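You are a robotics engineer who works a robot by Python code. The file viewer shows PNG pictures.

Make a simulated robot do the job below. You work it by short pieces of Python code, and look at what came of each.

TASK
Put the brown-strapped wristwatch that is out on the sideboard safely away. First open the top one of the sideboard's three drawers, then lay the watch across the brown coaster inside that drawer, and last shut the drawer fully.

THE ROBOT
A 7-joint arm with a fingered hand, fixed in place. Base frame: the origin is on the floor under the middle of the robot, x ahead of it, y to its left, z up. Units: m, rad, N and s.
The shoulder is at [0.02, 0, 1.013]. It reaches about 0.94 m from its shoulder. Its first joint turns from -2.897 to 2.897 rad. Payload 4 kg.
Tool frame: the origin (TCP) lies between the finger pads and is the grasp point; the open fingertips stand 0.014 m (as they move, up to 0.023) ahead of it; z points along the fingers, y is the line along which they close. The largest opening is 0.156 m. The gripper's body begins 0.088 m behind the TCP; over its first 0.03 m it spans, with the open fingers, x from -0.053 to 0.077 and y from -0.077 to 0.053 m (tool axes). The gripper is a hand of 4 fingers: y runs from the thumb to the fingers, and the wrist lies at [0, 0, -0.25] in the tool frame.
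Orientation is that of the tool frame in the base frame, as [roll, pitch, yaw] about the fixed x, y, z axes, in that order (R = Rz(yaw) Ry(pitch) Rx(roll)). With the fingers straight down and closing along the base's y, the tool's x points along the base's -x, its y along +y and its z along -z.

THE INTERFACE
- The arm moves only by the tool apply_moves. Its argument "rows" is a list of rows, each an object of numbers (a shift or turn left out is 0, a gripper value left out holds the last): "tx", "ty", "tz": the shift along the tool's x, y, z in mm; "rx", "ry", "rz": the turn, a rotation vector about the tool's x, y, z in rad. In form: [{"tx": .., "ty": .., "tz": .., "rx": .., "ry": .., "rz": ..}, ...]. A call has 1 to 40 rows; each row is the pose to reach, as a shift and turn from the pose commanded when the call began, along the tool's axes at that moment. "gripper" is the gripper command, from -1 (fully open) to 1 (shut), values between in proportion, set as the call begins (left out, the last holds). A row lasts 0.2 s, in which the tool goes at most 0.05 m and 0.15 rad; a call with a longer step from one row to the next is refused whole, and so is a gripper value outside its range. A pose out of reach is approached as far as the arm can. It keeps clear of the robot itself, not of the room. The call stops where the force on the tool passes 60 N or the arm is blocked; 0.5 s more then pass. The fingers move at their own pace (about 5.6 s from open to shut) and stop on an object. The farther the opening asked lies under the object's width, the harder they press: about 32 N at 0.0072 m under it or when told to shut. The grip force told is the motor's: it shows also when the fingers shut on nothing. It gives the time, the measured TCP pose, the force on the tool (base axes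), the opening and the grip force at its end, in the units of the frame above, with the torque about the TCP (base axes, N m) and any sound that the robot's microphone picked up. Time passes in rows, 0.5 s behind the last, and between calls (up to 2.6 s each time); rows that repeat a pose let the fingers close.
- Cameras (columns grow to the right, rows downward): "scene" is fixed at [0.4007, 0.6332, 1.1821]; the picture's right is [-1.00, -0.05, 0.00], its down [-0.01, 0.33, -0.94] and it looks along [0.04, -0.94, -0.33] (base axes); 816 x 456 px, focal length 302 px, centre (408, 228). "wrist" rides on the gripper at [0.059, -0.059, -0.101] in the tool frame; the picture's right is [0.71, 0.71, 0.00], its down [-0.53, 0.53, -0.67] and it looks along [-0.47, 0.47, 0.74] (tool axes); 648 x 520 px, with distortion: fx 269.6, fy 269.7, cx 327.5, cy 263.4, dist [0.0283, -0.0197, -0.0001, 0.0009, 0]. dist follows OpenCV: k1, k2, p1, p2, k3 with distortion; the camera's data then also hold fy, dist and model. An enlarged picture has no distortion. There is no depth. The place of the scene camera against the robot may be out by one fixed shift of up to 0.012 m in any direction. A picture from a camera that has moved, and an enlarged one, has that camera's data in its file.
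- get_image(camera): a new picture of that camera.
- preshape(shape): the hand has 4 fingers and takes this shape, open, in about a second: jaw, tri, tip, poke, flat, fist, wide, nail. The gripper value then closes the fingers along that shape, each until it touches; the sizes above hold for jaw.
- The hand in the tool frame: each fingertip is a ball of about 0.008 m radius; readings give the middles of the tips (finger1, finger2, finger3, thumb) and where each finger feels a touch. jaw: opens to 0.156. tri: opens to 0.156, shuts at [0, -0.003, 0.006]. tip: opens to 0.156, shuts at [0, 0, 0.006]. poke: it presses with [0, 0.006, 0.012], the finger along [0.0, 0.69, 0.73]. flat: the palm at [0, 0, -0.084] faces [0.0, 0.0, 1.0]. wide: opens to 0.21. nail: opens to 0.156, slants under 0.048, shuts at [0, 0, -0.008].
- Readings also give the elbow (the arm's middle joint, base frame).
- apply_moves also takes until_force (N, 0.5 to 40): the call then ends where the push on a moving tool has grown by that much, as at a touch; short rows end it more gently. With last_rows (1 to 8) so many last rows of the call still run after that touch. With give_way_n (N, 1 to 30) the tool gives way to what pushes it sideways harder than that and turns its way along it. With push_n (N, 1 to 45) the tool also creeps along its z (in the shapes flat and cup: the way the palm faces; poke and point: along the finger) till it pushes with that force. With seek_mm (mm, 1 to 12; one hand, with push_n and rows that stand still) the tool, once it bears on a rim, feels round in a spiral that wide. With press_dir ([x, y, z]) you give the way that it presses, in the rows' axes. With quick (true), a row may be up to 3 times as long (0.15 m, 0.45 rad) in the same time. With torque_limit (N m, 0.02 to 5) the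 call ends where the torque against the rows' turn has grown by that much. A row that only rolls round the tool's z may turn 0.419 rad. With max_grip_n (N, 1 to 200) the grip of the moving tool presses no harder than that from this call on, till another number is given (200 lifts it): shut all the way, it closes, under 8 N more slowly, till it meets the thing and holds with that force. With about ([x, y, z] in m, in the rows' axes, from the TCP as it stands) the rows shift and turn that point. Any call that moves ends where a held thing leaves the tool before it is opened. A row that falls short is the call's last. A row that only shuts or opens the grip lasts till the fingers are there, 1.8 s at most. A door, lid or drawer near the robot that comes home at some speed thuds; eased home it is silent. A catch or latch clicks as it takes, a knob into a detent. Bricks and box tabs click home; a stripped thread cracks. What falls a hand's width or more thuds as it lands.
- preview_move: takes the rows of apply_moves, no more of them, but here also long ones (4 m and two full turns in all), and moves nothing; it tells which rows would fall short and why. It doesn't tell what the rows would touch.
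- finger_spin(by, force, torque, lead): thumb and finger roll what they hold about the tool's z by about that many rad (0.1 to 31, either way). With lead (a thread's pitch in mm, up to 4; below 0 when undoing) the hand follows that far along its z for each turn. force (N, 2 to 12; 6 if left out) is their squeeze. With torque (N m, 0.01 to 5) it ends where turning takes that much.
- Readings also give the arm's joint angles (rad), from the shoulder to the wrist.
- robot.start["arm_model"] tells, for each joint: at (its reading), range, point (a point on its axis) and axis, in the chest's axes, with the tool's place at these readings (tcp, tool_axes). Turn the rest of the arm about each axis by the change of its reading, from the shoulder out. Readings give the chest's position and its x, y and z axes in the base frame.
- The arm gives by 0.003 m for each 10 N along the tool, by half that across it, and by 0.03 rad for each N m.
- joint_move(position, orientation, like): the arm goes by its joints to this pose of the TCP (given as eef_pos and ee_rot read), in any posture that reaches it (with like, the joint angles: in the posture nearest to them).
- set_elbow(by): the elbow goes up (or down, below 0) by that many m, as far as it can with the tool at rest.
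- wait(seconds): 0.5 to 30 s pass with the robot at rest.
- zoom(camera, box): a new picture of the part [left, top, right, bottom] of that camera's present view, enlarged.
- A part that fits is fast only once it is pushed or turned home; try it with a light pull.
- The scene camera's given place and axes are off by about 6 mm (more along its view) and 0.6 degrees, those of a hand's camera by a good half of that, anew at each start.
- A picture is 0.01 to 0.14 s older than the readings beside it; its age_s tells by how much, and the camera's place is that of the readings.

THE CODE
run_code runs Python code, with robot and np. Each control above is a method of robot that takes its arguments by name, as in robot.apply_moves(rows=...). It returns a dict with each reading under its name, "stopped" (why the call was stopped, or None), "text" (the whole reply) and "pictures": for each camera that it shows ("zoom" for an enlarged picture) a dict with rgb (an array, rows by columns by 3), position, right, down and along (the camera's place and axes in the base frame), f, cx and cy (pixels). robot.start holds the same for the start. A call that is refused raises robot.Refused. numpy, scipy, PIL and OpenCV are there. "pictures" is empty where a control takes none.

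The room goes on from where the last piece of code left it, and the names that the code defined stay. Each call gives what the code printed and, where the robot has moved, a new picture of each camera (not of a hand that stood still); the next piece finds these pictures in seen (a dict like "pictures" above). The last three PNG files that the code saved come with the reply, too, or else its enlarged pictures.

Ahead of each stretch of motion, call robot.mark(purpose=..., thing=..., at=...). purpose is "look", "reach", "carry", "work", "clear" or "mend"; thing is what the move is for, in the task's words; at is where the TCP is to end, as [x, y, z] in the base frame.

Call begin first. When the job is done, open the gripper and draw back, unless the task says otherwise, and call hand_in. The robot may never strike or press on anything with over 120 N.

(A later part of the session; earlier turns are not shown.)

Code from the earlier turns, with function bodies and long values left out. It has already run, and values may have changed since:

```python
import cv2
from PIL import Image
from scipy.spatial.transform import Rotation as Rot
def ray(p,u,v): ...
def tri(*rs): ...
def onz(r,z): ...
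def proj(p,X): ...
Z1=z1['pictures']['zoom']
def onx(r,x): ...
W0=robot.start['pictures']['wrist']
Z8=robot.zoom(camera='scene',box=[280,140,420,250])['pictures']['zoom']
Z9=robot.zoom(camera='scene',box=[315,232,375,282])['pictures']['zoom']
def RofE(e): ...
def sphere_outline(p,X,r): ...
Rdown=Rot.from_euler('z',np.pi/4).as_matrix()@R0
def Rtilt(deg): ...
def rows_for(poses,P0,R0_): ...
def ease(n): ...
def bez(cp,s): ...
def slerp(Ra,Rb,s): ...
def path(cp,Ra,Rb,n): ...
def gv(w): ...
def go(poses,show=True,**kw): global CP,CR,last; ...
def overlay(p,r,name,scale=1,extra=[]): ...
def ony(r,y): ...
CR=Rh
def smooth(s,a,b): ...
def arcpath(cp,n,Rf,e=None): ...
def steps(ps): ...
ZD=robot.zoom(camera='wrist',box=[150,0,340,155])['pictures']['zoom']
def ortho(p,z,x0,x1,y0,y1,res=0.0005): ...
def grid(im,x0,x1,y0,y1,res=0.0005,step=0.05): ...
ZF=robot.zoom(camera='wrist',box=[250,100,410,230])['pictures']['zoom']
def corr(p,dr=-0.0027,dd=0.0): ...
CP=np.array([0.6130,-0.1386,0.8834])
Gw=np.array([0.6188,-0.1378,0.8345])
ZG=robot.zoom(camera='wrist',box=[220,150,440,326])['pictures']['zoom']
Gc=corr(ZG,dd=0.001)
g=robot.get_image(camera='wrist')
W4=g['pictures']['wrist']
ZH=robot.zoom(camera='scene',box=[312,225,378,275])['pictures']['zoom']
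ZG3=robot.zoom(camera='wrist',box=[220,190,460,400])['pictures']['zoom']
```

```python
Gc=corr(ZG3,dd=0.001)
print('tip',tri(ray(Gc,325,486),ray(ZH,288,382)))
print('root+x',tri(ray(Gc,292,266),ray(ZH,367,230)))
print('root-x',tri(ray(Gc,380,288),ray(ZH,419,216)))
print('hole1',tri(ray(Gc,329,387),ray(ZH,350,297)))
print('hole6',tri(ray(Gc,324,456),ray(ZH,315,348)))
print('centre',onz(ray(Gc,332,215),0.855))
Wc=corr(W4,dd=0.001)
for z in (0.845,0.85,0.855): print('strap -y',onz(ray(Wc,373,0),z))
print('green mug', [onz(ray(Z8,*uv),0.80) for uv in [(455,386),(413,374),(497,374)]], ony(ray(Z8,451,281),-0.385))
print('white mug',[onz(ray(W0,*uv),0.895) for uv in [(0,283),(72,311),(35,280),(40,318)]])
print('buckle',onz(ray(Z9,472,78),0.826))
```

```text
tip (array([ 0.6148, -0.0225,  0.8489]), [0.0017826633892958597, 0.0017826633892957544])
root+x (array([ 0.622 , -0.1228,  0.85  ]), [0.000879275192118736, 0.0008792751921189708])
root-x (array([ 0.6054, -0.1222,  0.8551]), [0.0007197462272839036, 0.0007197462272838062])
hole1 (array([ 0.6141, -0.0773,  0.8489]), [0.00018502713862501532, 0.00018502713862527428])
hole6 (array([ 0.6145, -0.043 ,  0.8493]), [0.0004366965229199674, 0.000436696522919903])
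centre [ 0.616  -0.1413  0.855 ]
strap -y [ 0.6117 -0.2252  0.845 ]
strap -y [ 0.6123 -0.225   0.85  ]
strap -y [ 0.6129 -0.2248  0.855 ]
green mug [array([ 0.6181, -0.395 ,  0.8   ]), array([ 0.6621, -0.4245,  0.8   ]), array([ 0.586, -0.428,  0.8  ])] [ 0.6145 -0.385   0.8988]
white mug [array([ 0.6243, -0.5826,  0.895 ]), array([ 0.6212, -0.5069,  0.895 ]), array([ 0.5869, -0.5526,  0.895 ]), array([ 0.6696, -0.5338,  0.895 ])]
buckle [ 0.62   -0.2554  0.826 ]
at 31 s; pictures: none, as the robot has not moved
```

```python
CP=np.array([0.6198,-0.1385,0.8344])
def Rz(d): return Rot.from_euler('z',np.radians(d)).as_matrix()
Rput=Rz(-68)@Rdown
B=np.array([0.432,-0.431,0.640])
cp=[CP,[0.62,-0.139,0.95],[0.50,-0.16,0.93],[0.33,-0.36,0.95],[0.36,-0.43,0.80],[0.37,-0.431,0.68],B]
n=30
s=np.arange(1,n+1)/n
vel=np.minimum(1,np.minimum((s-0.5/n)/0.22,(1-s+0.5/n)/0.3));e=np.cumsum(vel);e/=e[-1]
p3=arcpath(cp,n,lambda u:Rz(-68*smooth(u,0.2,1.0))@Rdown,e=e)
wt=[Rdown.T@np.array(v) for v in [(-0.006,0.117,0.013),(-0.008,-0.122,0.013)]]
for p,R_ in p3: print(p,p+R_@wt[0],p+R_@wt[1])
print(steps(p3))
print(robot.preview_move(rows=rows_for(p3+[(np.array([0.443,-0.431,0.59]),Rput)],CP,CR))['text'])
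```

```text
[ 0.6198 -0.1385  0.8365] [ 0.6138 -0.0215  0.8495] [ 0.6118 -0.2605  0.8495]
[ 0.6195 -0.1386  0.8429] [ 0.6135 -0.0216  0.8559] [ 0.6115 -0.2606  0.8559]
[ 0.6182 -0.139   0.8535] [ 0.6122 -0.022   0.8665] [ 0.6102 -0.261   0.8665]
[ 0.6143 -0.1402  0.8679] [ 0.6083 -0.0232  0.8809] [ 0.6063 -0.2622  0.8809]
[ 0.6052 -0.1437  0.8843] [ 0.5992 -0.0267  0.8973] [ 0.5972 -0.2657  0.8973]
[ 0.5891 -0.1513  0.8995] [ 0.5831 -0.0343  0.9125] [ 0.5811 -0.2733  0.9125]
[ 0.567  -0.1641  0.9105] [ 0.561  -0.0471  0.9235] [ 0.559  -0.2861  0.9235]
[ 0.5442 -0.1795  0.9162] [ 0.5383 -0.0625  0.9292] [ 0.5361 -0.3015  0.9292]
[ 0.5219 -0.1966  0.9182] [ 0.5179 -0.0795  0.9312] [ 0.5118 -0.3184  0.9312]
[ 0.5005 -0.2149  0.9173] [ 0.5007 -0.0977  0.9303] [ 0.486  -0.3363  0.9303]
[ 0.4801 -0.2341  0.9139] [ 0.4865 -0.1171  0.9269] [ 0.4593 -0.3546  0.9269]
[ 0.4609 -0.254   0.9081] [ 0.4751 -0.1377  0.9211] [ 0.4321 -0.3728  0.9211]
[ 0.4432 -0.2743  0.9001] [ 0.4664 -0.1595  0.9131] [ 0.4051 -0.3905  0.9131]
[ 0.4269 -0.2948  0.8896] [ 0.4602 -0.1825  0.9026] [ 0.3788 -0.4072  0.9026]
[ 0.4125 -0.3153  0.8767] [ 0.4562 -0.2066  0.8897] [ 0.354  -0.4227  0.8897]
[ 0.4001 -0.3353  0.8612] [ 0.4543 -0.2314  0.8742] [ 0.3313 -0.4364  0.8742]
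[ 0.3901 -0.3545  0.8431] [ 0.4544 -0.2565  0.8561] [ 0.3116 -0.4482  0.8561]
[ 0.3828 -0.3722  0.8224] [ 0.4565 -0.2811  0.8354] [ 0.2954 -0.4577  0.8354]
[ 0.3784 -0.3881  0.7996] [ 0.4604 -0.3045  0.8126] [ 0.2833 -0.4649  0.8126]
[ 0.377  -0.4017  0.775 ] [ 0.4662 -0.3257  0.788 ] [ 0.2754 -0.4697  0.788 ]
[ 0.3787 -0.4127  0.7491] [ 0.4738 -0.3442  0.7621] [ 0.2719 -0.4722  0.7621]
[ 0.3832 -0.4207  0.7241] [ 0.4826 -0.3586  0.7371] [ 0.2727 -0.473   0.7371]
[ 0.3896 -0.4257  0.702 ] [ 0.4918 -0.3685  0.715 ] [ 0.2767 -0.4726  0.715 ]
[ 0.3972 -0.4286  0.6834] [ 0.5013 -0.3748  0.6964] [ 0.2828 -0.4717  0.6964]
[ 0.4054 -0.4301  0.6683] [ 0.5106 -0.3785  0.6813] [ 0.2901 -0.4707  0.6813]
[ 0.4136 -0.4307  0.6568] [ 0.5194 -0.3804  0.6698] [ 0.2978 -0.47    0.6698]
[ 0.421  -0.4309  0.6488] [ 0.5271 -0.3813  0.6618] [ 0.305  -0.4695  0.6618]
[ 0.4269 -0.431   0.6436] [ 0.5331 -0.3815  0.6566] [ 0.3108 -0.4693  0.6566]
[ 0.4307 -0.431   0.6409] [ 0.5369 -0.3816  0.6539] [ 0.3146 -0.4693  0.6539]
[ 0.432 -0.431  0.64 ] [ 0.5382 -0.3816  0.653 ] [ 0.3159 -0.4693  0.653 ]
(np.float64(0.028193061975271463), 0.10006121703204843)
every row is in reach
fingertips at the last pose, as now bent (base frame): [[0.433, -0.427, 0.59], [0.446, -0.423, 0.59], [0.452, -0.436, 0.59], [0.438, -0.444, 0.589]]
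at 31 s; pictures: scene, wrist
```

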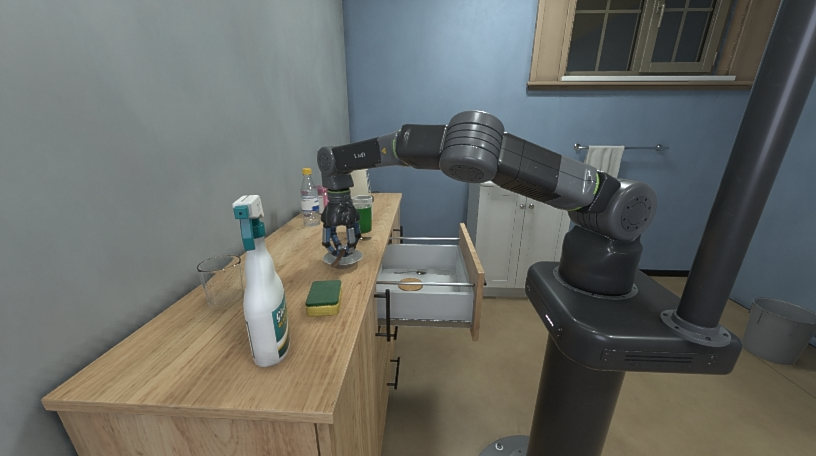

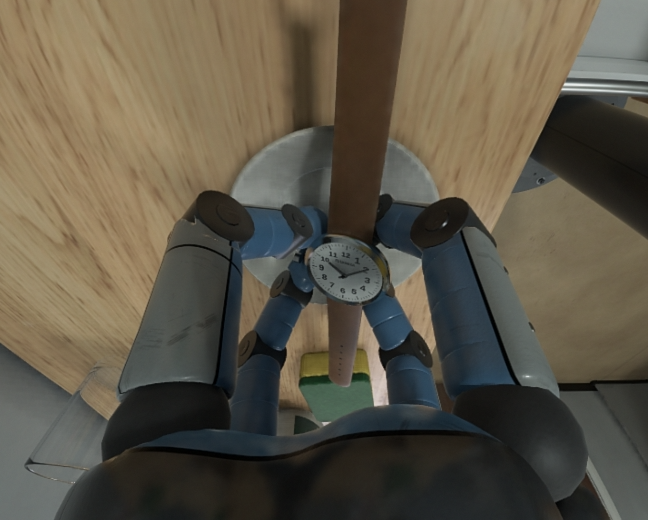

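```python
robot.mark(purpose='carry',thing='wristwatch to the brown coaster in the top drawer',at=[0.443,-0.431,0.591])
r=go(p3)
r5=last
ZH=robot.zoom(camera='scene',box=[355,195,475,310])['pictures']['zoom']
ZI=robot.zoom(camera='scene',box=[375,250,455,300])['pictures']['zoom']
```

```text
clock: 37.9
eef_pos: [0.4328, -0.4302, 0.6399]
ee_rot: [3.139, 0.001, 2.743]
wrist_force: [0.0, 0.5, -0.9]
moment: [0.03, 0.01, -0.02]
gripper_width: 0.0104
gripper_force: 12.2
shape: jaw
fingertips: [[0.0084, -0.0009, 0.0029], [-0.0005, 0.0066, 0.0029], [-0.0084, -0.001, 0.005], [0.0002, -0.0098, 0.0041]]
joint angles: [0.236, 1.468, -1.079, 1.222, -1.854, -1.152, 0.599]
elbow: [0.3264, -0.1063, 1.0284]
joints allow a turn about the tool's z of: [2.269, -4.014]
chest position: [0.0, -0.0006, 1.0122]
chest axes: [[1.0, 0.0, 0.0], [0.0, 1.0, 0.0], [0.0, 0.0, 1.0]]
cmd [ 0.432 -0.431  0.64 ] err [ 0.0008  0.0008 -0.0001] [ 0.002  -0.0019  0.0028]
at 38 s; pictures: scene, wrist, 058_zoom.png, 059_zoom.png
```

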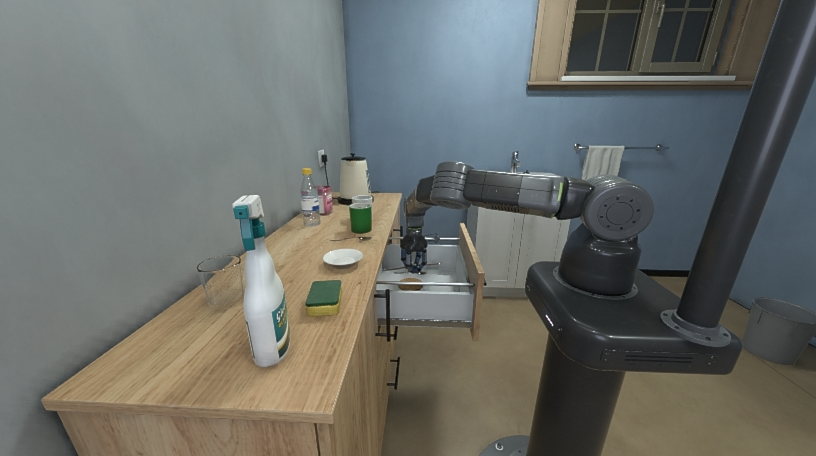

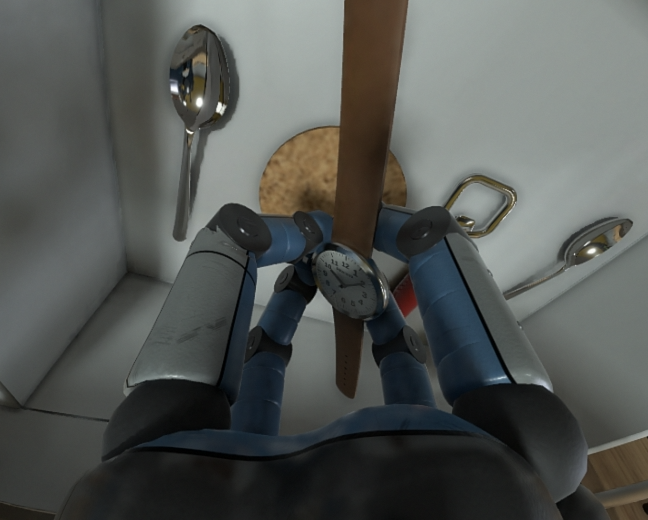

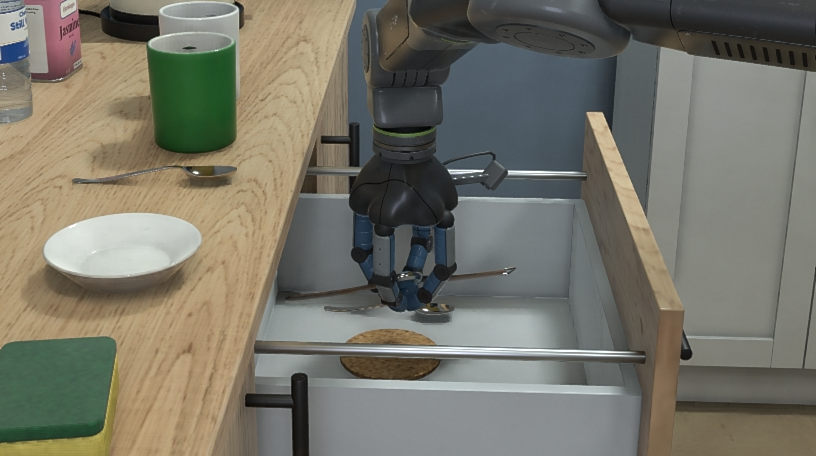

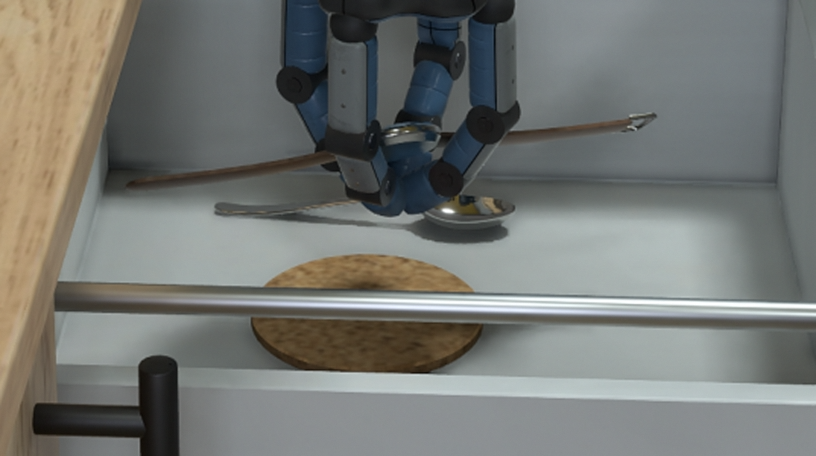

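```python
from scipy.optimize import least_squares
W5=corr(seen['wrist'],dd=0.001)
ZJ=corr(robot.zoom(camera='wrist',box=[230,110,450,290])['pictures']['zoom'],dd=0.001)
ZK=corr(robot.zoom(camera='wrist',box=[240,220,470,410])['pictures']['zoom'],dd=0.001)
pw=[(259,204),(262,181),(271,160),(289,140),(312,128.5),(335,126),(391,152),(402,172),(407,200)]
ps=[(251,316),(482,320),(368,254),(300,265),(440,268),(300,357),(430,361)]
pd=[(254,130),(494,190),(395,320),(300,265),(460,290),(283,25),(455,50)]
ZDc=corr(ZD,dd=0.001)
def res(q,sets): return [np.hypot(*(onz(ray(p,*uv),q[2])[:2]-q[:2]))-q[3] for p,pts in sets for uv in pts]
for sets in ([(W5,pw),(ZI,ps)],[(W5,pw),(ZDc,pd)],[(W5,pw),(ZI,ps),(ZDc,pd)]):
    o=least_squares(res,[0.44,-0.43,0.575,0.05],args=(sets,));print(o.x,np.abs(o.fun).max())
print('tip',tri(ray(W5,352,398),ray(ZI,127,185)))
print('spoon end',tri(ray(W5,179,240),ray(ZI,215,209)))
print('corner',tri(ray(W5,128,272),ray(ZI,108,170)))
print('back wall',onz(ray(W5,320,321),0.567),onz(ray(W5,260,307),0.567))
print('case',onz(ray(W5,347,283),0.66))
print('top edge',ony(ray(ZH,316,120),-0.43),ony(ray(ZH,318,150),-0.43),'wrist',ony(ray(ZH,363,30),-0.43),ony(ray(ZH,369,110),-0.43))
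```

```text
[ 0.4399 -0.4246  0.5771  0.0492] 0.002721143706622013
[ 0.4401 -0.426   0.5815  0.0489] 0.00267509431374309
[ 0.4409 -0.4253  0.5768  0.0496] 0.003398799214094729
tip (array([ 0.5348, -0.3717,  0.6623]), [2.5611411041926532e-05, 2.5611411041943e-05])
spoon end (array([ 0.5143, -0.5212,  0.5745]), [0.0012426930035025056, 0.0012426930035024663])
corner (array([ 0.5695, -0.561 ,  0.573 ]), [0.0006961552049117462, 0.0006961552049120733])
back wall [ 0.5819 -0.3802  0.567 ] [ 0.5828 -0.4453  0.567 ]
case [ 0.4312 -0.4235  0.66  ]
top edge [ 0.5091 -0.43    0.8202] [ 0.5078 -0.43    0.7901] wrist [ 0.4644 -0.43    0.9079] [ 0.4591 -0.43    0.8309]
at 38 s; pictures: 061_zoom.png, 062_zoom.png
```

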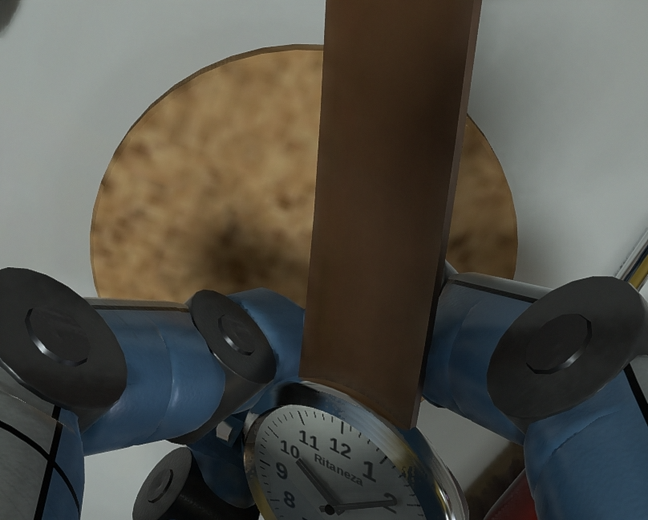

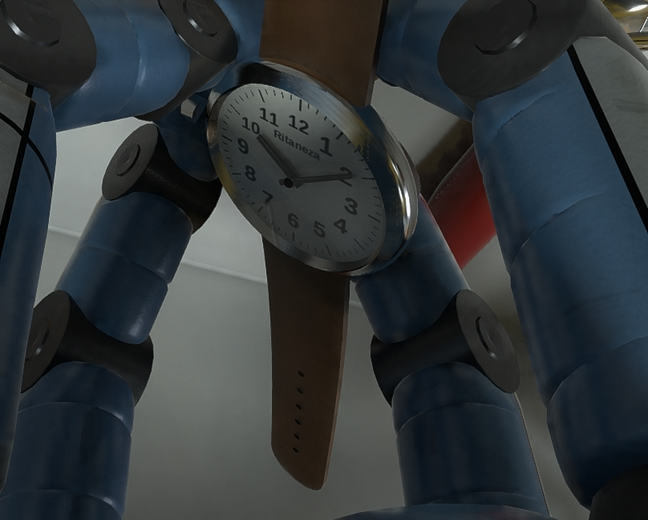

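```python
CP=np.array([0.4326,-0.4304,0.6399])
Rput2=Rz(-73)@Rdown
D=np.array([0.4405,-0.429,0.5935])
robot.mark(purpose='carry',thing='wristwatch onto the brown coaster',at=D.tolist())
ps_=[(bez([CP,D+[0,0,0.025],D],s),slerp(Rput,Rput2,min(1,s*1.3))) for s in np.arange(1,11)/10]
r=go(ps_,until_force=3)
if r['stopped'] is None or r['eef_pos'][2]<0.598:
    robot.mark(purpose='clear',thing='wristwatch (let go on the coaster)',at=CP.tolist())
    r=go([(CP,CR)],gripper=gv(0.058))
ZI=robot.zoom(camera='scene',box=[375,250,455,300])['pictures']['zoom']
```

```text
clock: 40.4
eef_pos: [0.4396, -0.4302, 0.5949]
ee_rot: [3.141, -0.001, 2.658]
wrist_force: [-0.3, 0.3, 0.7]
moment: [-0.01, 0.01, 0.0]
gripper_width: 0.0104
gripper_force: 12.1
shape: jaw
fingertips: [[0.0084, -0.0009, 0.0029], [-0.0005, 0.0066, 0.0029], [-0.0084, -0.001, 0.005], [0.0002, -0.0098, 0.0041]]
joint angles: [0.271, 1.559, -1.047, 1.124, -1.826, -1.112, 0.724]
elbow: [0.3251, -0.1178, 0.9971]
joints allow a turn about the tool's z of: [2.269, -3.84]
chest position: [0.0, -0.0006, 1.0122]
chest axes: [[1.0, 0.0, 0.0], [0.0, 1.0, 0.0], [0.0, 0.0, 1.0]]
cmd [ 0.4405 -0.429   0.5935] err [-0.0009 -0.0012  0.0014] [0.001  0.0006 0.0051]
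clock: 42.3
eef_pos: [0.4399, -0.4302, 0.5951]
ee_rot: [3.141, 0.001, 2.658]
wrist_force: [0.6, -1.4, 3.6]
mean force: [-0.13, 0.01, 2.39]
moment: [0.0, 0.0, 0.02]
gripper_width: 0.0651
gripper_force: 0.0
shape: jaw
fingertips: [[0.0422, -0.0004, 0.0062], [0.0002, 0.0409, 0.0062], [-0.0435, 0.0003, 0.0054], [0.0003, -0.0378, 0.0055]]
touch: [[0.0436, -0.0022, 0.0146], [0.0004, 0.0409, 0.0155], [-0.0438, -0.0026, 0.0149], [0.0008, -0.0401, 0.0157]]
joint angles: [0.271, 1.555, -1.049, 1.124, -1.827, -1.112, 0.724]
elbow: [0.3258, -0.1207, 0.9992]
joints allow a turn about the tool's z of: [2.269, -3.84]
chest position: [-0.0001, -0.0006, 1.0122]
chest axes: [[1.0, 0.0, 0.0001], [0.0, 1.0, 0.0], [-0.0001, 0.0, 1.0]]
cmd [ 0.4405 -0.429   0.5935] err [-0.0006 -0.0012  0.0016] [ 0.0001 -0.0012  0.0051]
at 42 s; pictures: scene, wrist, 065_zoom.png
```

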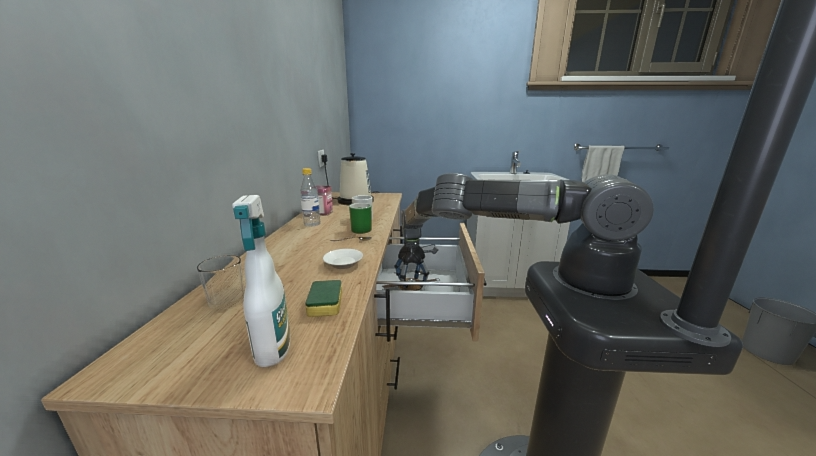

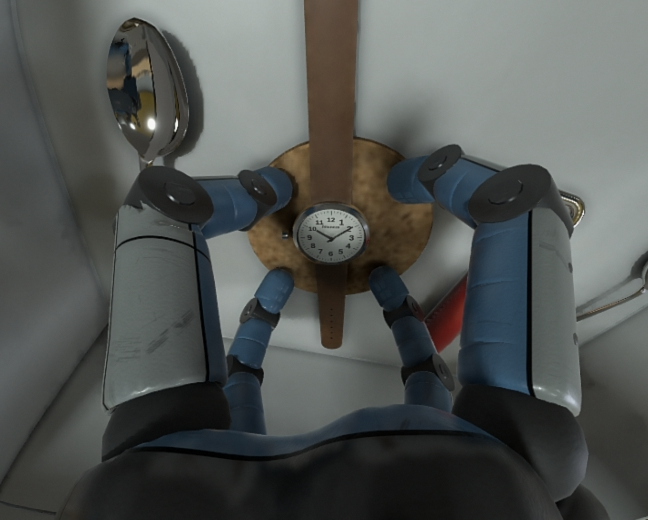

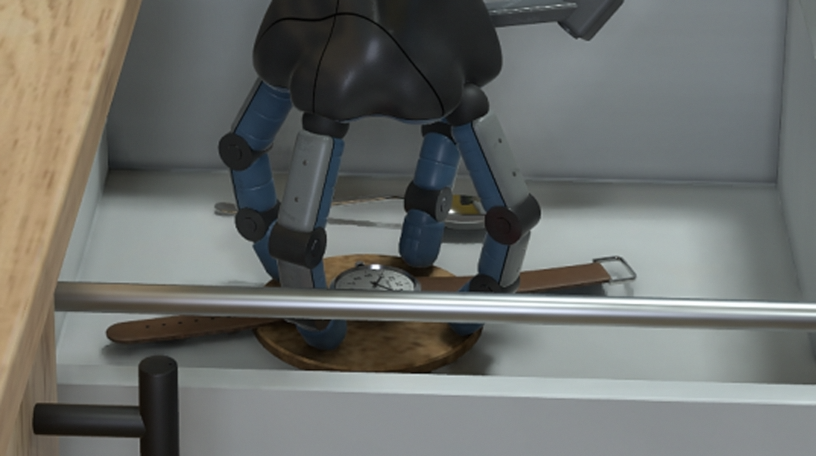

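```python
CP=np.array([0.4400,-0.4300,0.5945])
Rpush=Rot.from_euler('y',-np.radians(75)).as_matrix()@Rput2
Rmid=slerp(Rput2,Rpush,0.2)
U=np.array([0.335,-0.412,0.835])
p4=arcpath([CP,[0.44,-0.43,0.68],[0.405,-0.425,0.72],[0.39,-0.42,0.82],U],13,lambda u:slerp(Rput2,Rmid,smooth(u,0.35,1.0)))
V=np.array([0.192,-0.378,0.716])
p5=arcpath([U,[0.24,-0.40,0.86],[0.13,-0.385,0.85],[0.13,-0.378,0.72],V],15,lambda u:slerp(Rmid,Rpush,min(1,u/0.95)))
for p,R_ in p4+p5: print(p,np.degrees(np.arcsin(np.clip(-R_[2,2],-1,1))).round(1),p+R_@np.array([0.08,-0.08,-0.1]))
print(robot.preview_move(rows=rows_for(p4+p5+[(V+[d,0,0],Rpush) for d in np.arange(0.04,0.34,0.04)],CP,CR))['text'])
robot.mark(purpose='clear',thing='wristwatch and top drawer',at=U.tolist())
r=go(p4)
ZI=robot.zoom(camera='scene',box=[375,250,455,300])['pictures']['zoom']
```

```text
[ 0.44   -0.43    0.5985] 90.0 [ 0.3318 -0.4631  0.6985]
[ 0.4396 -0.4299  0.6101] 90.0 [ 0.3314 -0.463   0.7101]
[ 0.4378 -0.4297  0.6288] 90.0 [ 0.3296 -0.4628  0.7288]
[ 0.4336 -0.429   0.653 ] 90.0 [ 0.3254 -0.4621  0.753 ]
[ 0.4263 -0.4278  0.6813] 90.0 [ 0.3181 -0.4609  0.7813]
[ 0.4163 -0.4261  0.7116] 89.2 [ 0.3068 -0.4591  0.8101]
[ 0.4046 -0.4239  0.7423] 86.3 [ 0.2902 -0.457   0.8351]
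[ 0.3917 -0.4215  0.7715] 82.4 [ 0.2713 -0.4546  0.8563]
[ 0.3778 -0.4189  0.797 ] 78.9 [ 0.2524 -0.452   0.8742]
[ 0.3631 -0.4164  0.8166] 76.5 [ 0.2346 -0.4495  0.8885]
[ 0.3491 -0.4141  0.8286] 75.3 [ 0.2191 -0.4472  0.898 ]
[ 0.3387 -0.4125  0.8338] 75.0 [ 0.2084 -0.4456  0.9024]
[ 0.335 -0.412  0.835] 75.0 [ 0.2046 -0.4451  0.9036]
[ 0.3319 -0.4116  0.8358] 74.3 [ 0.2007 -0.4447  0.9028]
[ 0.3228 -0.4105  0.838 ] 72.3 [ 0.1893 -0.4435  0.9003]
[ 0.308  -0.4086  0.8409] 69.0 [ 0.1711 -0.4416  0.8954]
[ 0.288  -0.4059  0.8436] 64.6 [ 0.1473 -0.439   0.8874]
[ 0.2635 -0.4026  0.8445] 59.2 [ 0.1194 -0.4357  0.8751]
[ 0.2361 -0.3987  0.842 ] 53.2 [ 0.0896 -0.4318  0.8572]
[ 0.2078 -0.3944  0.8338] 46.7 [ 0.0605 -0.4275  0.8325]
[ 0.1821 -0.3899  0.8183] 40.1 [ 0.0359 -0.4229  0.8   ]
[ 0.1634 -0.3857  0.7957] 33.7 [ 0.0202 -0.4187  0.761 ]
[ 0.1552 -0.3823  0.7695] 27.6 [ 0.0164 -0.4154  0.72  ]
[ 0.1575 -0.3799  0.7452] 22.3 [ 0.0239 -0.413   0.683 ]
[ 0.1675 -0.3786  0.7276] 17.9 [ 0.0391 -0.4117  0.6554]
[ 0.1798 -0.3781  0.7189] 15.0 [ 0.0552 -0.4112  0.6403]
[ 0.1888 -0.378   0.7163] 15.0 [ 0.0642 -0.4111  0.6377]
[ 0.192 -0.378  0.716] 15.0 [ 0.0674 -0.4111  0.6374]
every row is in reach
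fingertips at the last pose, as now bent (base frame): [[0.508, -0.358, 0.678], [0.523, -0.342, 0.733], [0.528, -0.398, 0.752], [0.513, -0.411, 0.697]]
clock: 45.5
eef_pos: [0.336, -0.4125, 0.8355]
ee_rot: [3.017, 0.232, 2.641]
wrist_force: [0.4, -0.5, 0.4]
moment: [-0.02, 0.0, 0.0]
gripper_width: 0.0582
gripper_force: 0.1
shape: jaw
fingertips: [[0.0371, 0.0005, 0.0062], [-0.0002, 0.0368, 0.0058], [-0.0371, -0.0001, 0.0063], [0.0001, -0.0372, 0.0062]]
joint angles: [0.105, 0.965, -1.283, 1.806, -1.861, -1.251, 0.25]
elbow: [0.2873, -0.0625, 1.1891]
joints allow a turn about the tool's z of: [2.793, -3.84]
chest position: [0.0, -0.0006, 1.0122]
chest axes: [[1.0, 0.0, 0.0], [0.0, 1.0, 0.0], [0.0, 0.0, 1.0]]
cmd [ 0.335 -0.412  0.835] err [ 0.001  -0.0005  0.0005] [-0.0012 -0.001   0.0025]
at 46 s; pictures: scene, wrist, 069_zoom.png
```

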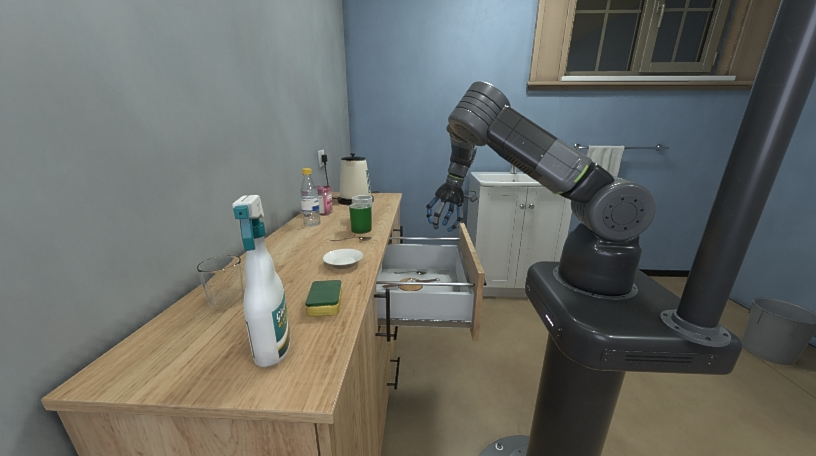

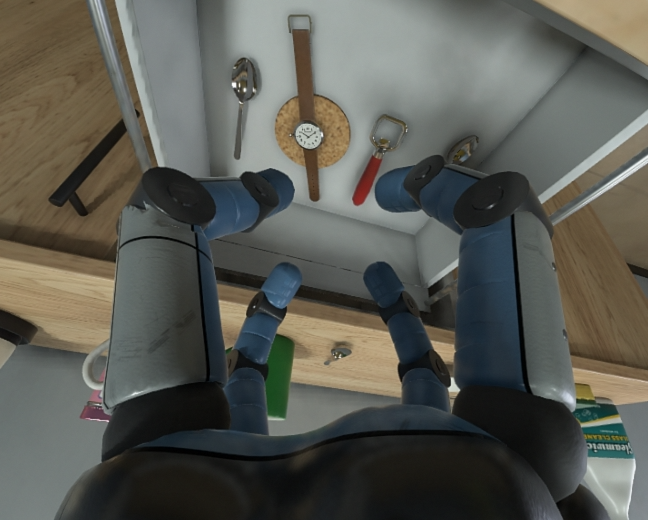

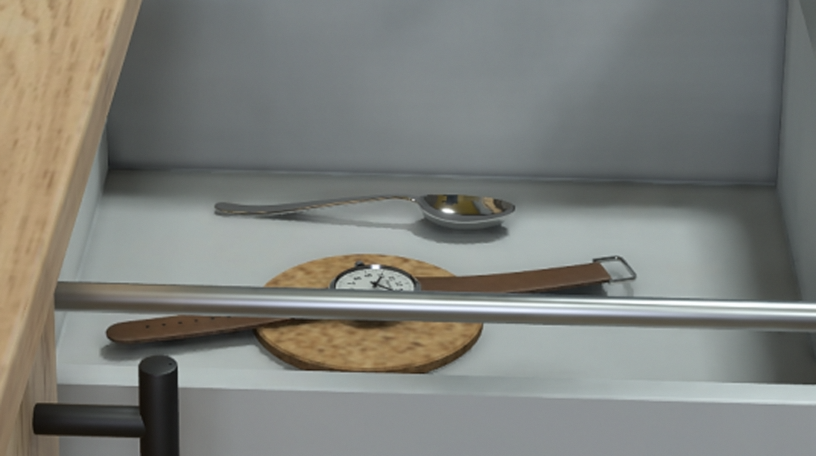

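```python
robot.mark(purpose='reach',thing='front of the top drawer',at=V.tolist())
r=go(p5,gripper=1.0)
ZL=robot.zoom(camera='scene',box=[430,215,550,325])['pictures']['zoom']
```

```text
clock: 49.1
eef_pos: [0.1921, -0.3788, 0.716]
ee_rot: [2.092, 1.019, 2.029]
wrist_force: [0.1, -0.2, 0.5]
moment: [-0.01, -0.01, -0.02]
gripper_width: 0.0
gripper_force: 3.3
shape: jaw
fingertips: [[0.009, 0.0007, 0.0077], [-0.0002, 0.008, 0.009], [-0.0111, 0.0007, 0.0069], [0.0005, -0.0073, 0.0067]]
joint angles: [1.272, 1.171, -0.475, 1.951, -1.464, -1.733, -0.976]
elbow: [0.0974, -0.3057, 1.1097]
joints allow a turn about the tool's z of: [3.84, -2.094]
chest position: [0.0, -0.0006, 1.0122]
chest axes: [[1.0, 0.0, 0.0], [0.0, 1.0, 0.0], [0.0, 0.0, 1.0]]
cmd [ 0.192 -0.378  0.716] err [ 0.0001 -0.0008  0.    ] [0.0016 0.0023 0.003 ]
at 49 s; pictures: scene, wrist, 072_zoom.png
```

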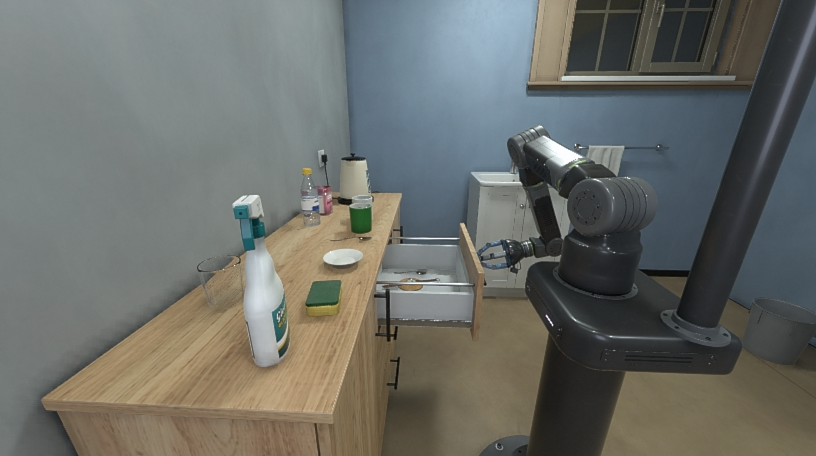

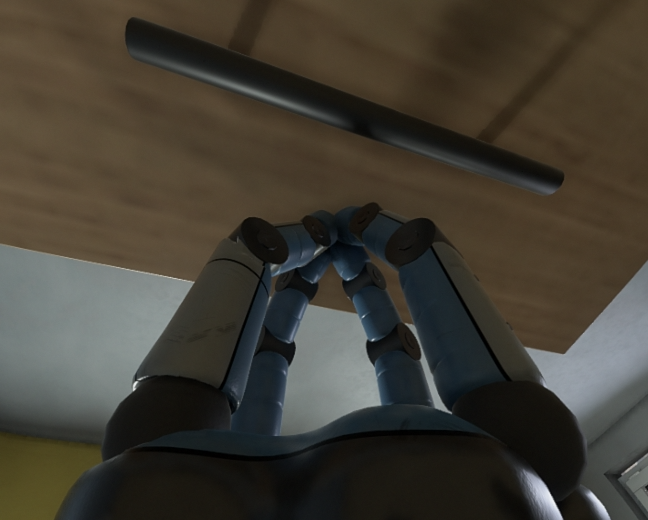

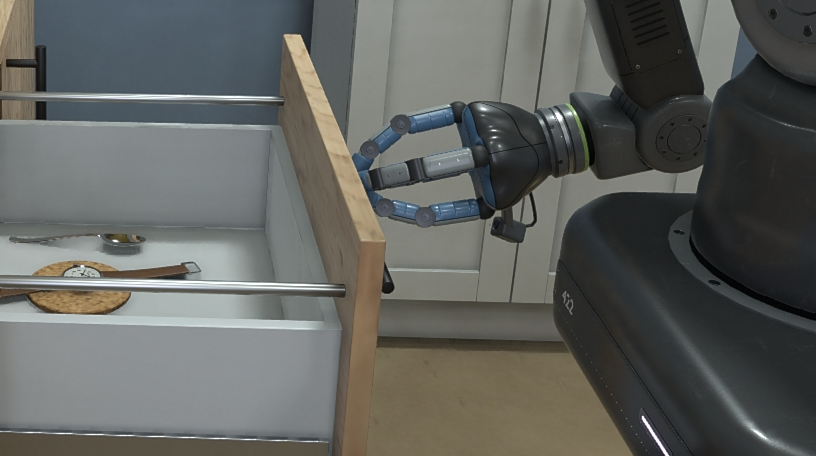

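```python
robot.mark(purpose='work',thing='top drawer (push shut)',at=[0.516,-0.378,0.716])
v=np.r_[3,4,4,4,5,6,8,10,12,14,[16]*11,14,12,10,8,6,5,4].astype(float)
xs=CP[0]+np.cumsum(v)/v.sum()*(0.495-CP[0])
r=go([(np.array([x,-0.378,0.716]),Rpush) for x in xs])
ZL=robot.zoom(camera='scene',box=[365,225,455,295])['pictures']['zoom']
```

```text
clock: 55.4
eef_pos: [0.4899, -0.3789, 0.7165]
ee_rot: [2.092, 1.02, 2.027]
wrist_force: [-11.1, 1.1, 3.0]
moment: [0.01, -0.09, 0.01]
gripper_width: 0.0079
gripper_force: 3.3
shape: jaw
fingertips: [[0.0102, -0.0007, 0.0062], [0.0003, 0.0071, 0.0039], [-0.0097, 0.0002, 0.0037], [-0.0004, -0.0093, 0.0051]]
touch: [-, [-0.0018, 0.003, 0.0081], [-0.0064, 0.0012, 0.0089], -]
joint angles: [0.899, 1.124, -0.145, 1.756, -1.031, -1.271, -0.773]
elbow: [0.2082, -0.246, 1.1207]
joints allow a turn about the tool's z of: [4.014, -3.142]
chest position: [-0.0002, -0.0006, 1.0122]
chest axes: [[1.0, 0.0, 0.0002], [0.0, 1.0, 0.0], [-0.0002, 0.0, 1.0]]
cmd [ 0.495 -0.378  0.716] err [-0.0051 -0.0009  0.0005] [0.0007 0.0018 0.001 ]
at 56 s; pictures: scene, wrist, 075_zoom.png
```

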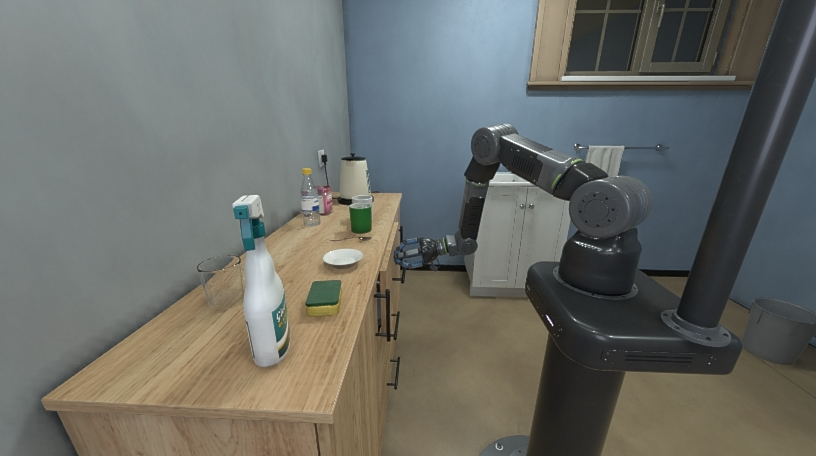

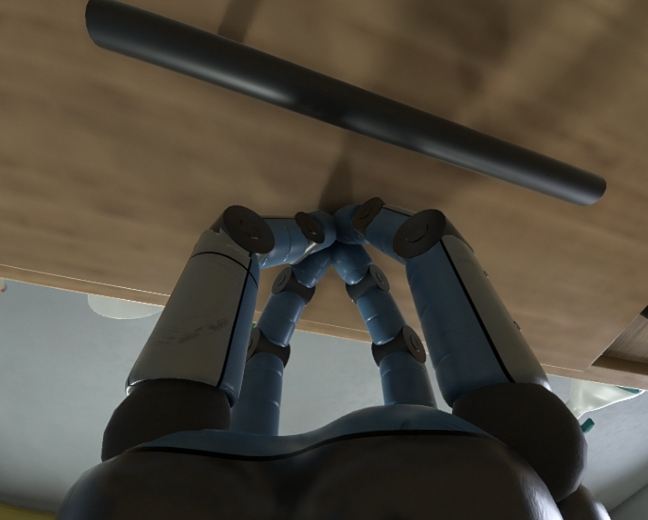

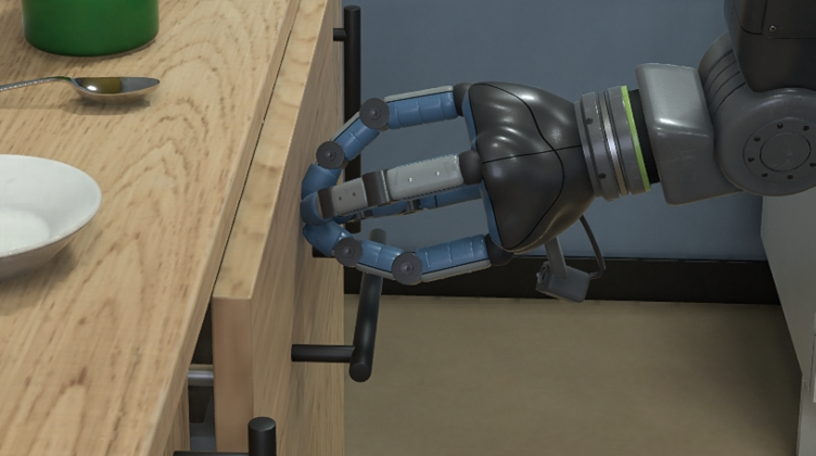

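```python
r=go([(np.array([x,-0.378,0.716]),Rpush) for x in np.arange(0.4985,0.5375,0.0035)],until_force=8)
ZM=robot.zoom(camera='scene',box=[300,210,420,300])['pictures']['zoom']
Image.fromarray(np.hstack([cv2.resize(z['rgb'][200:456,420:680],None,fx=2.5,fy=2.5) for z in (Z1,ZM)])).save('a.png')
```

```text
clock: 60.3
eef_pos: [0.5173, -0.3783, 0.716]
ee_rot: [2.09, 1.019, 2.026]
wrist_force: [-2.9, -0.3, 0.7]
moment: [0.04, -0.05, 0.02]
gripper_width: 0.008
gripper_force: 3.3
shape: jaw
fingertips: [[0.01, -0.0003, 0.007], [0.0015, 0.0075, 0.0041], [-0.0109, -0.0008, 0.0042], [-0.0004, -0.0093, 0.0051]]
touch: [-, -, [-0.0062, 0.0022, 0.0096], -]
joint angles: [0.867, 1.141, -0.124, 1.698, -1.005, -1.225, -0.75]
elbow: [0.2169, -0.2398, 1.1124]
joints allow a turn about the tool's z of: [4.014, -3.316]
chest position: [-0.0001, -0.0006, 1.0122]
chest axes: [[1.0, 0.0, 0.0001], [0.0, 1.0, 0.0], [-0.0001, 0.0, 1.0]]
heard: click
stopped in row 11: the force on the tool changed by as much as was asked; the commanded pose now lies on the row's line, as far along as the tool got
cmd [ 0.5173 -0.3783  0.716 ] err [0. 0. 0.] [0. 0. 0.]
at 61 s; pictures: scene, wrist, a.png
```

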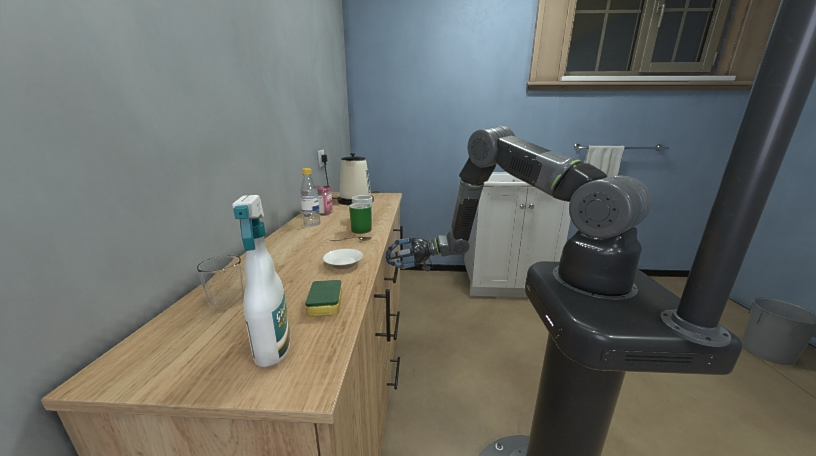

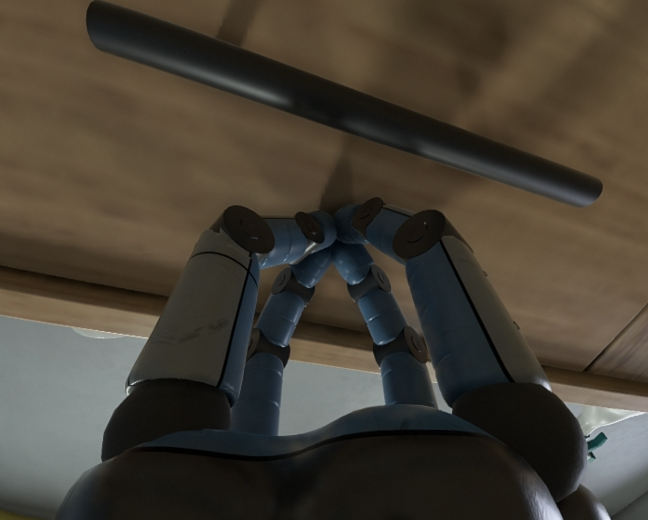

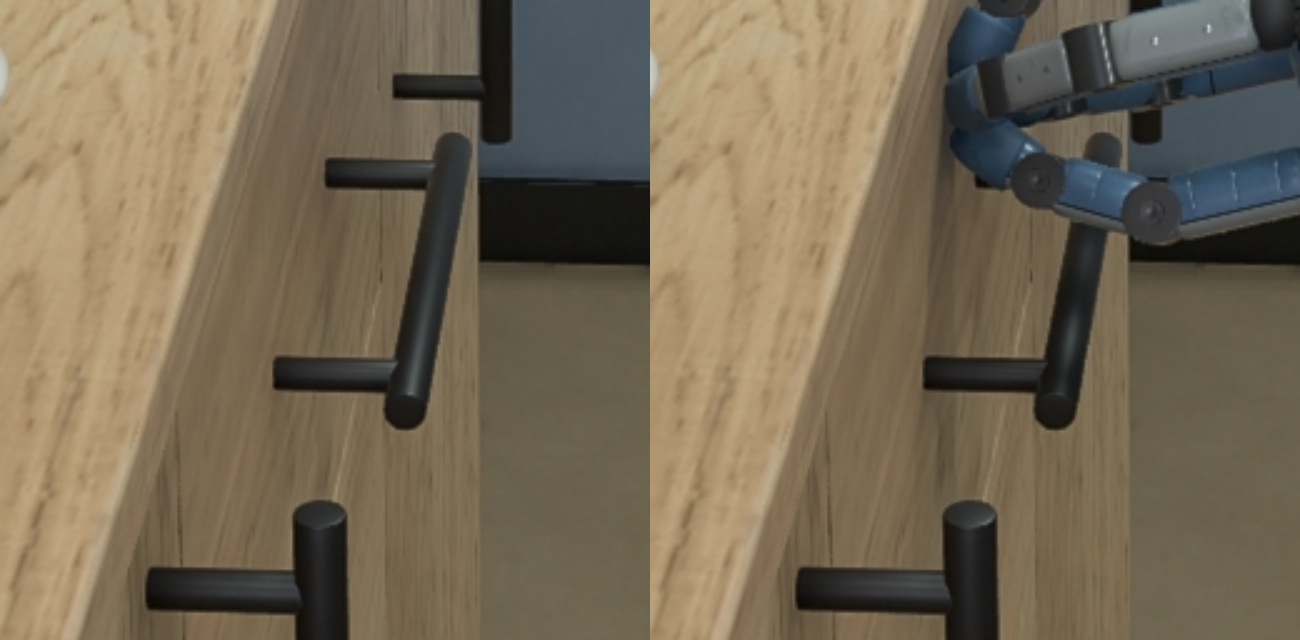

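```python
CR=Rpush
F=np.array([0.34,-0.385,0.775])
robot.mark(purpose='clear',thing='top drawer',at=F.tolist())
v=np.array([8,13,16,17,17,17,16,15,14,12,10,8,7,5,4,3,2,1],float);ss=np.cumsum(v)/v.sum()
r=go([(bez([CP,CP+[-0.10,0,0.015],F],s),Rpush) for s in ss],gripper=-1.0)
ZM=robot.zoom(camera='scene',box=[300,210,420,300])['pictures']['zoom']
Image.fromarray(np.vstack([Z1['rgb'],ZM['rgb']])).save('a.png')
```

```text
clock: 64.7
eef_pos: [0.342, -0.3847, 0.7739]
ee_rot: [2.093, 1.017, 2.03]
wrist_force: [-0.3, -0.4, -0.2]
moment: [-0.01, -0.02, -0.03]
gripper_width: 0.1554
gripper_force: 0.1
shape: jaw
fingertips: [[0.0862, -0.0005, 0.0062], [-0.0007, 0.0858, 0.006], [-0.0862, 0.0, 0.0055], [0.0004, -0.0862, 0.0063]]
joint angles: [1.051, 0.939, -0.328, 2.025, -1.271, -1.496, -0.805]
elbow: [0.1523, -0.2498, 1.1772]
joints allow a turn about the tool's z of: [3.84, -2.443]
chest position: [0.0, -0.0006, 1.0122]
chest axes: [[1.0, 0.0, 0.0], [0.0, 1.0, 0.0], [0.0, 0.0, 1.0]]
cmd [ 0.34  -0.385  0.775] err [ 0.002   0.0003 -0.0011] [0.0032 0.0036 0.0032]
at 65 s; pictures: scene, wrist, a.png
```

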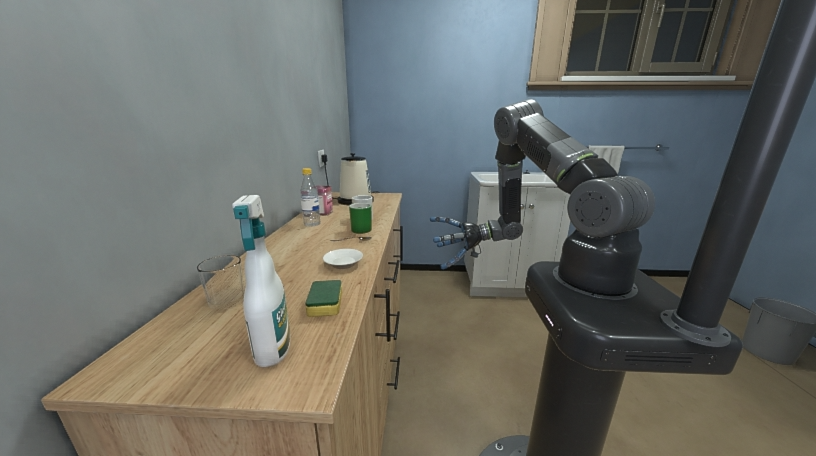

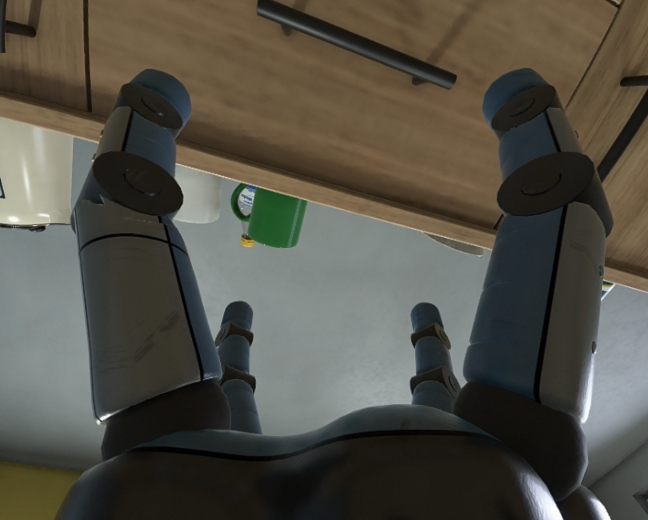

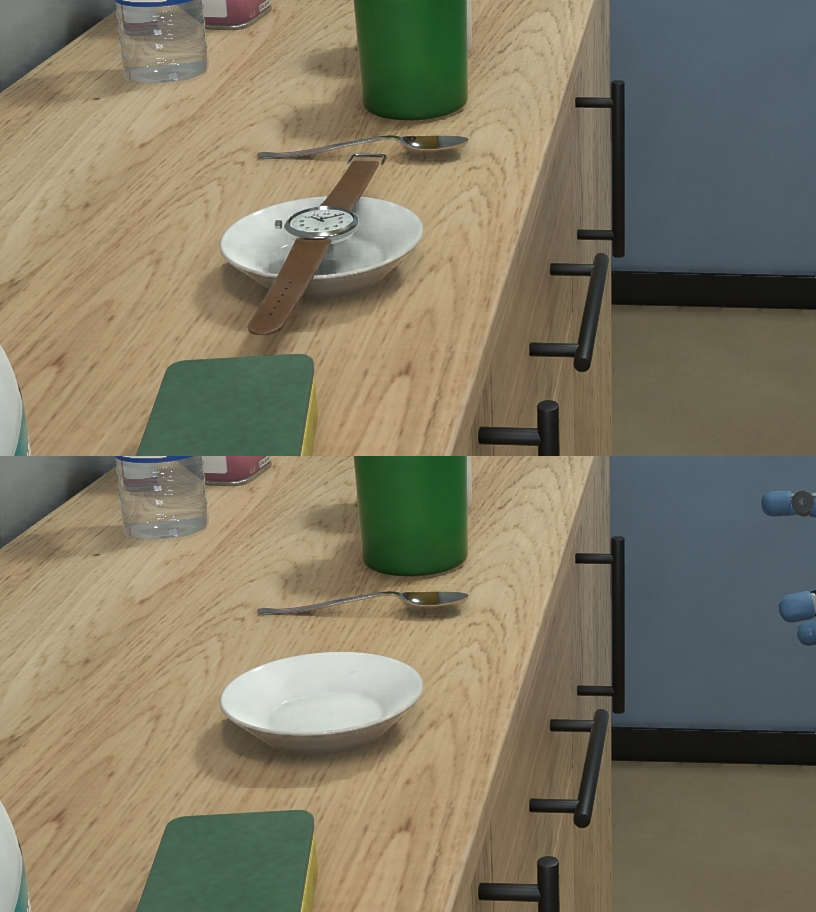

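Request:
hand_in()

```text
Handed in.
```

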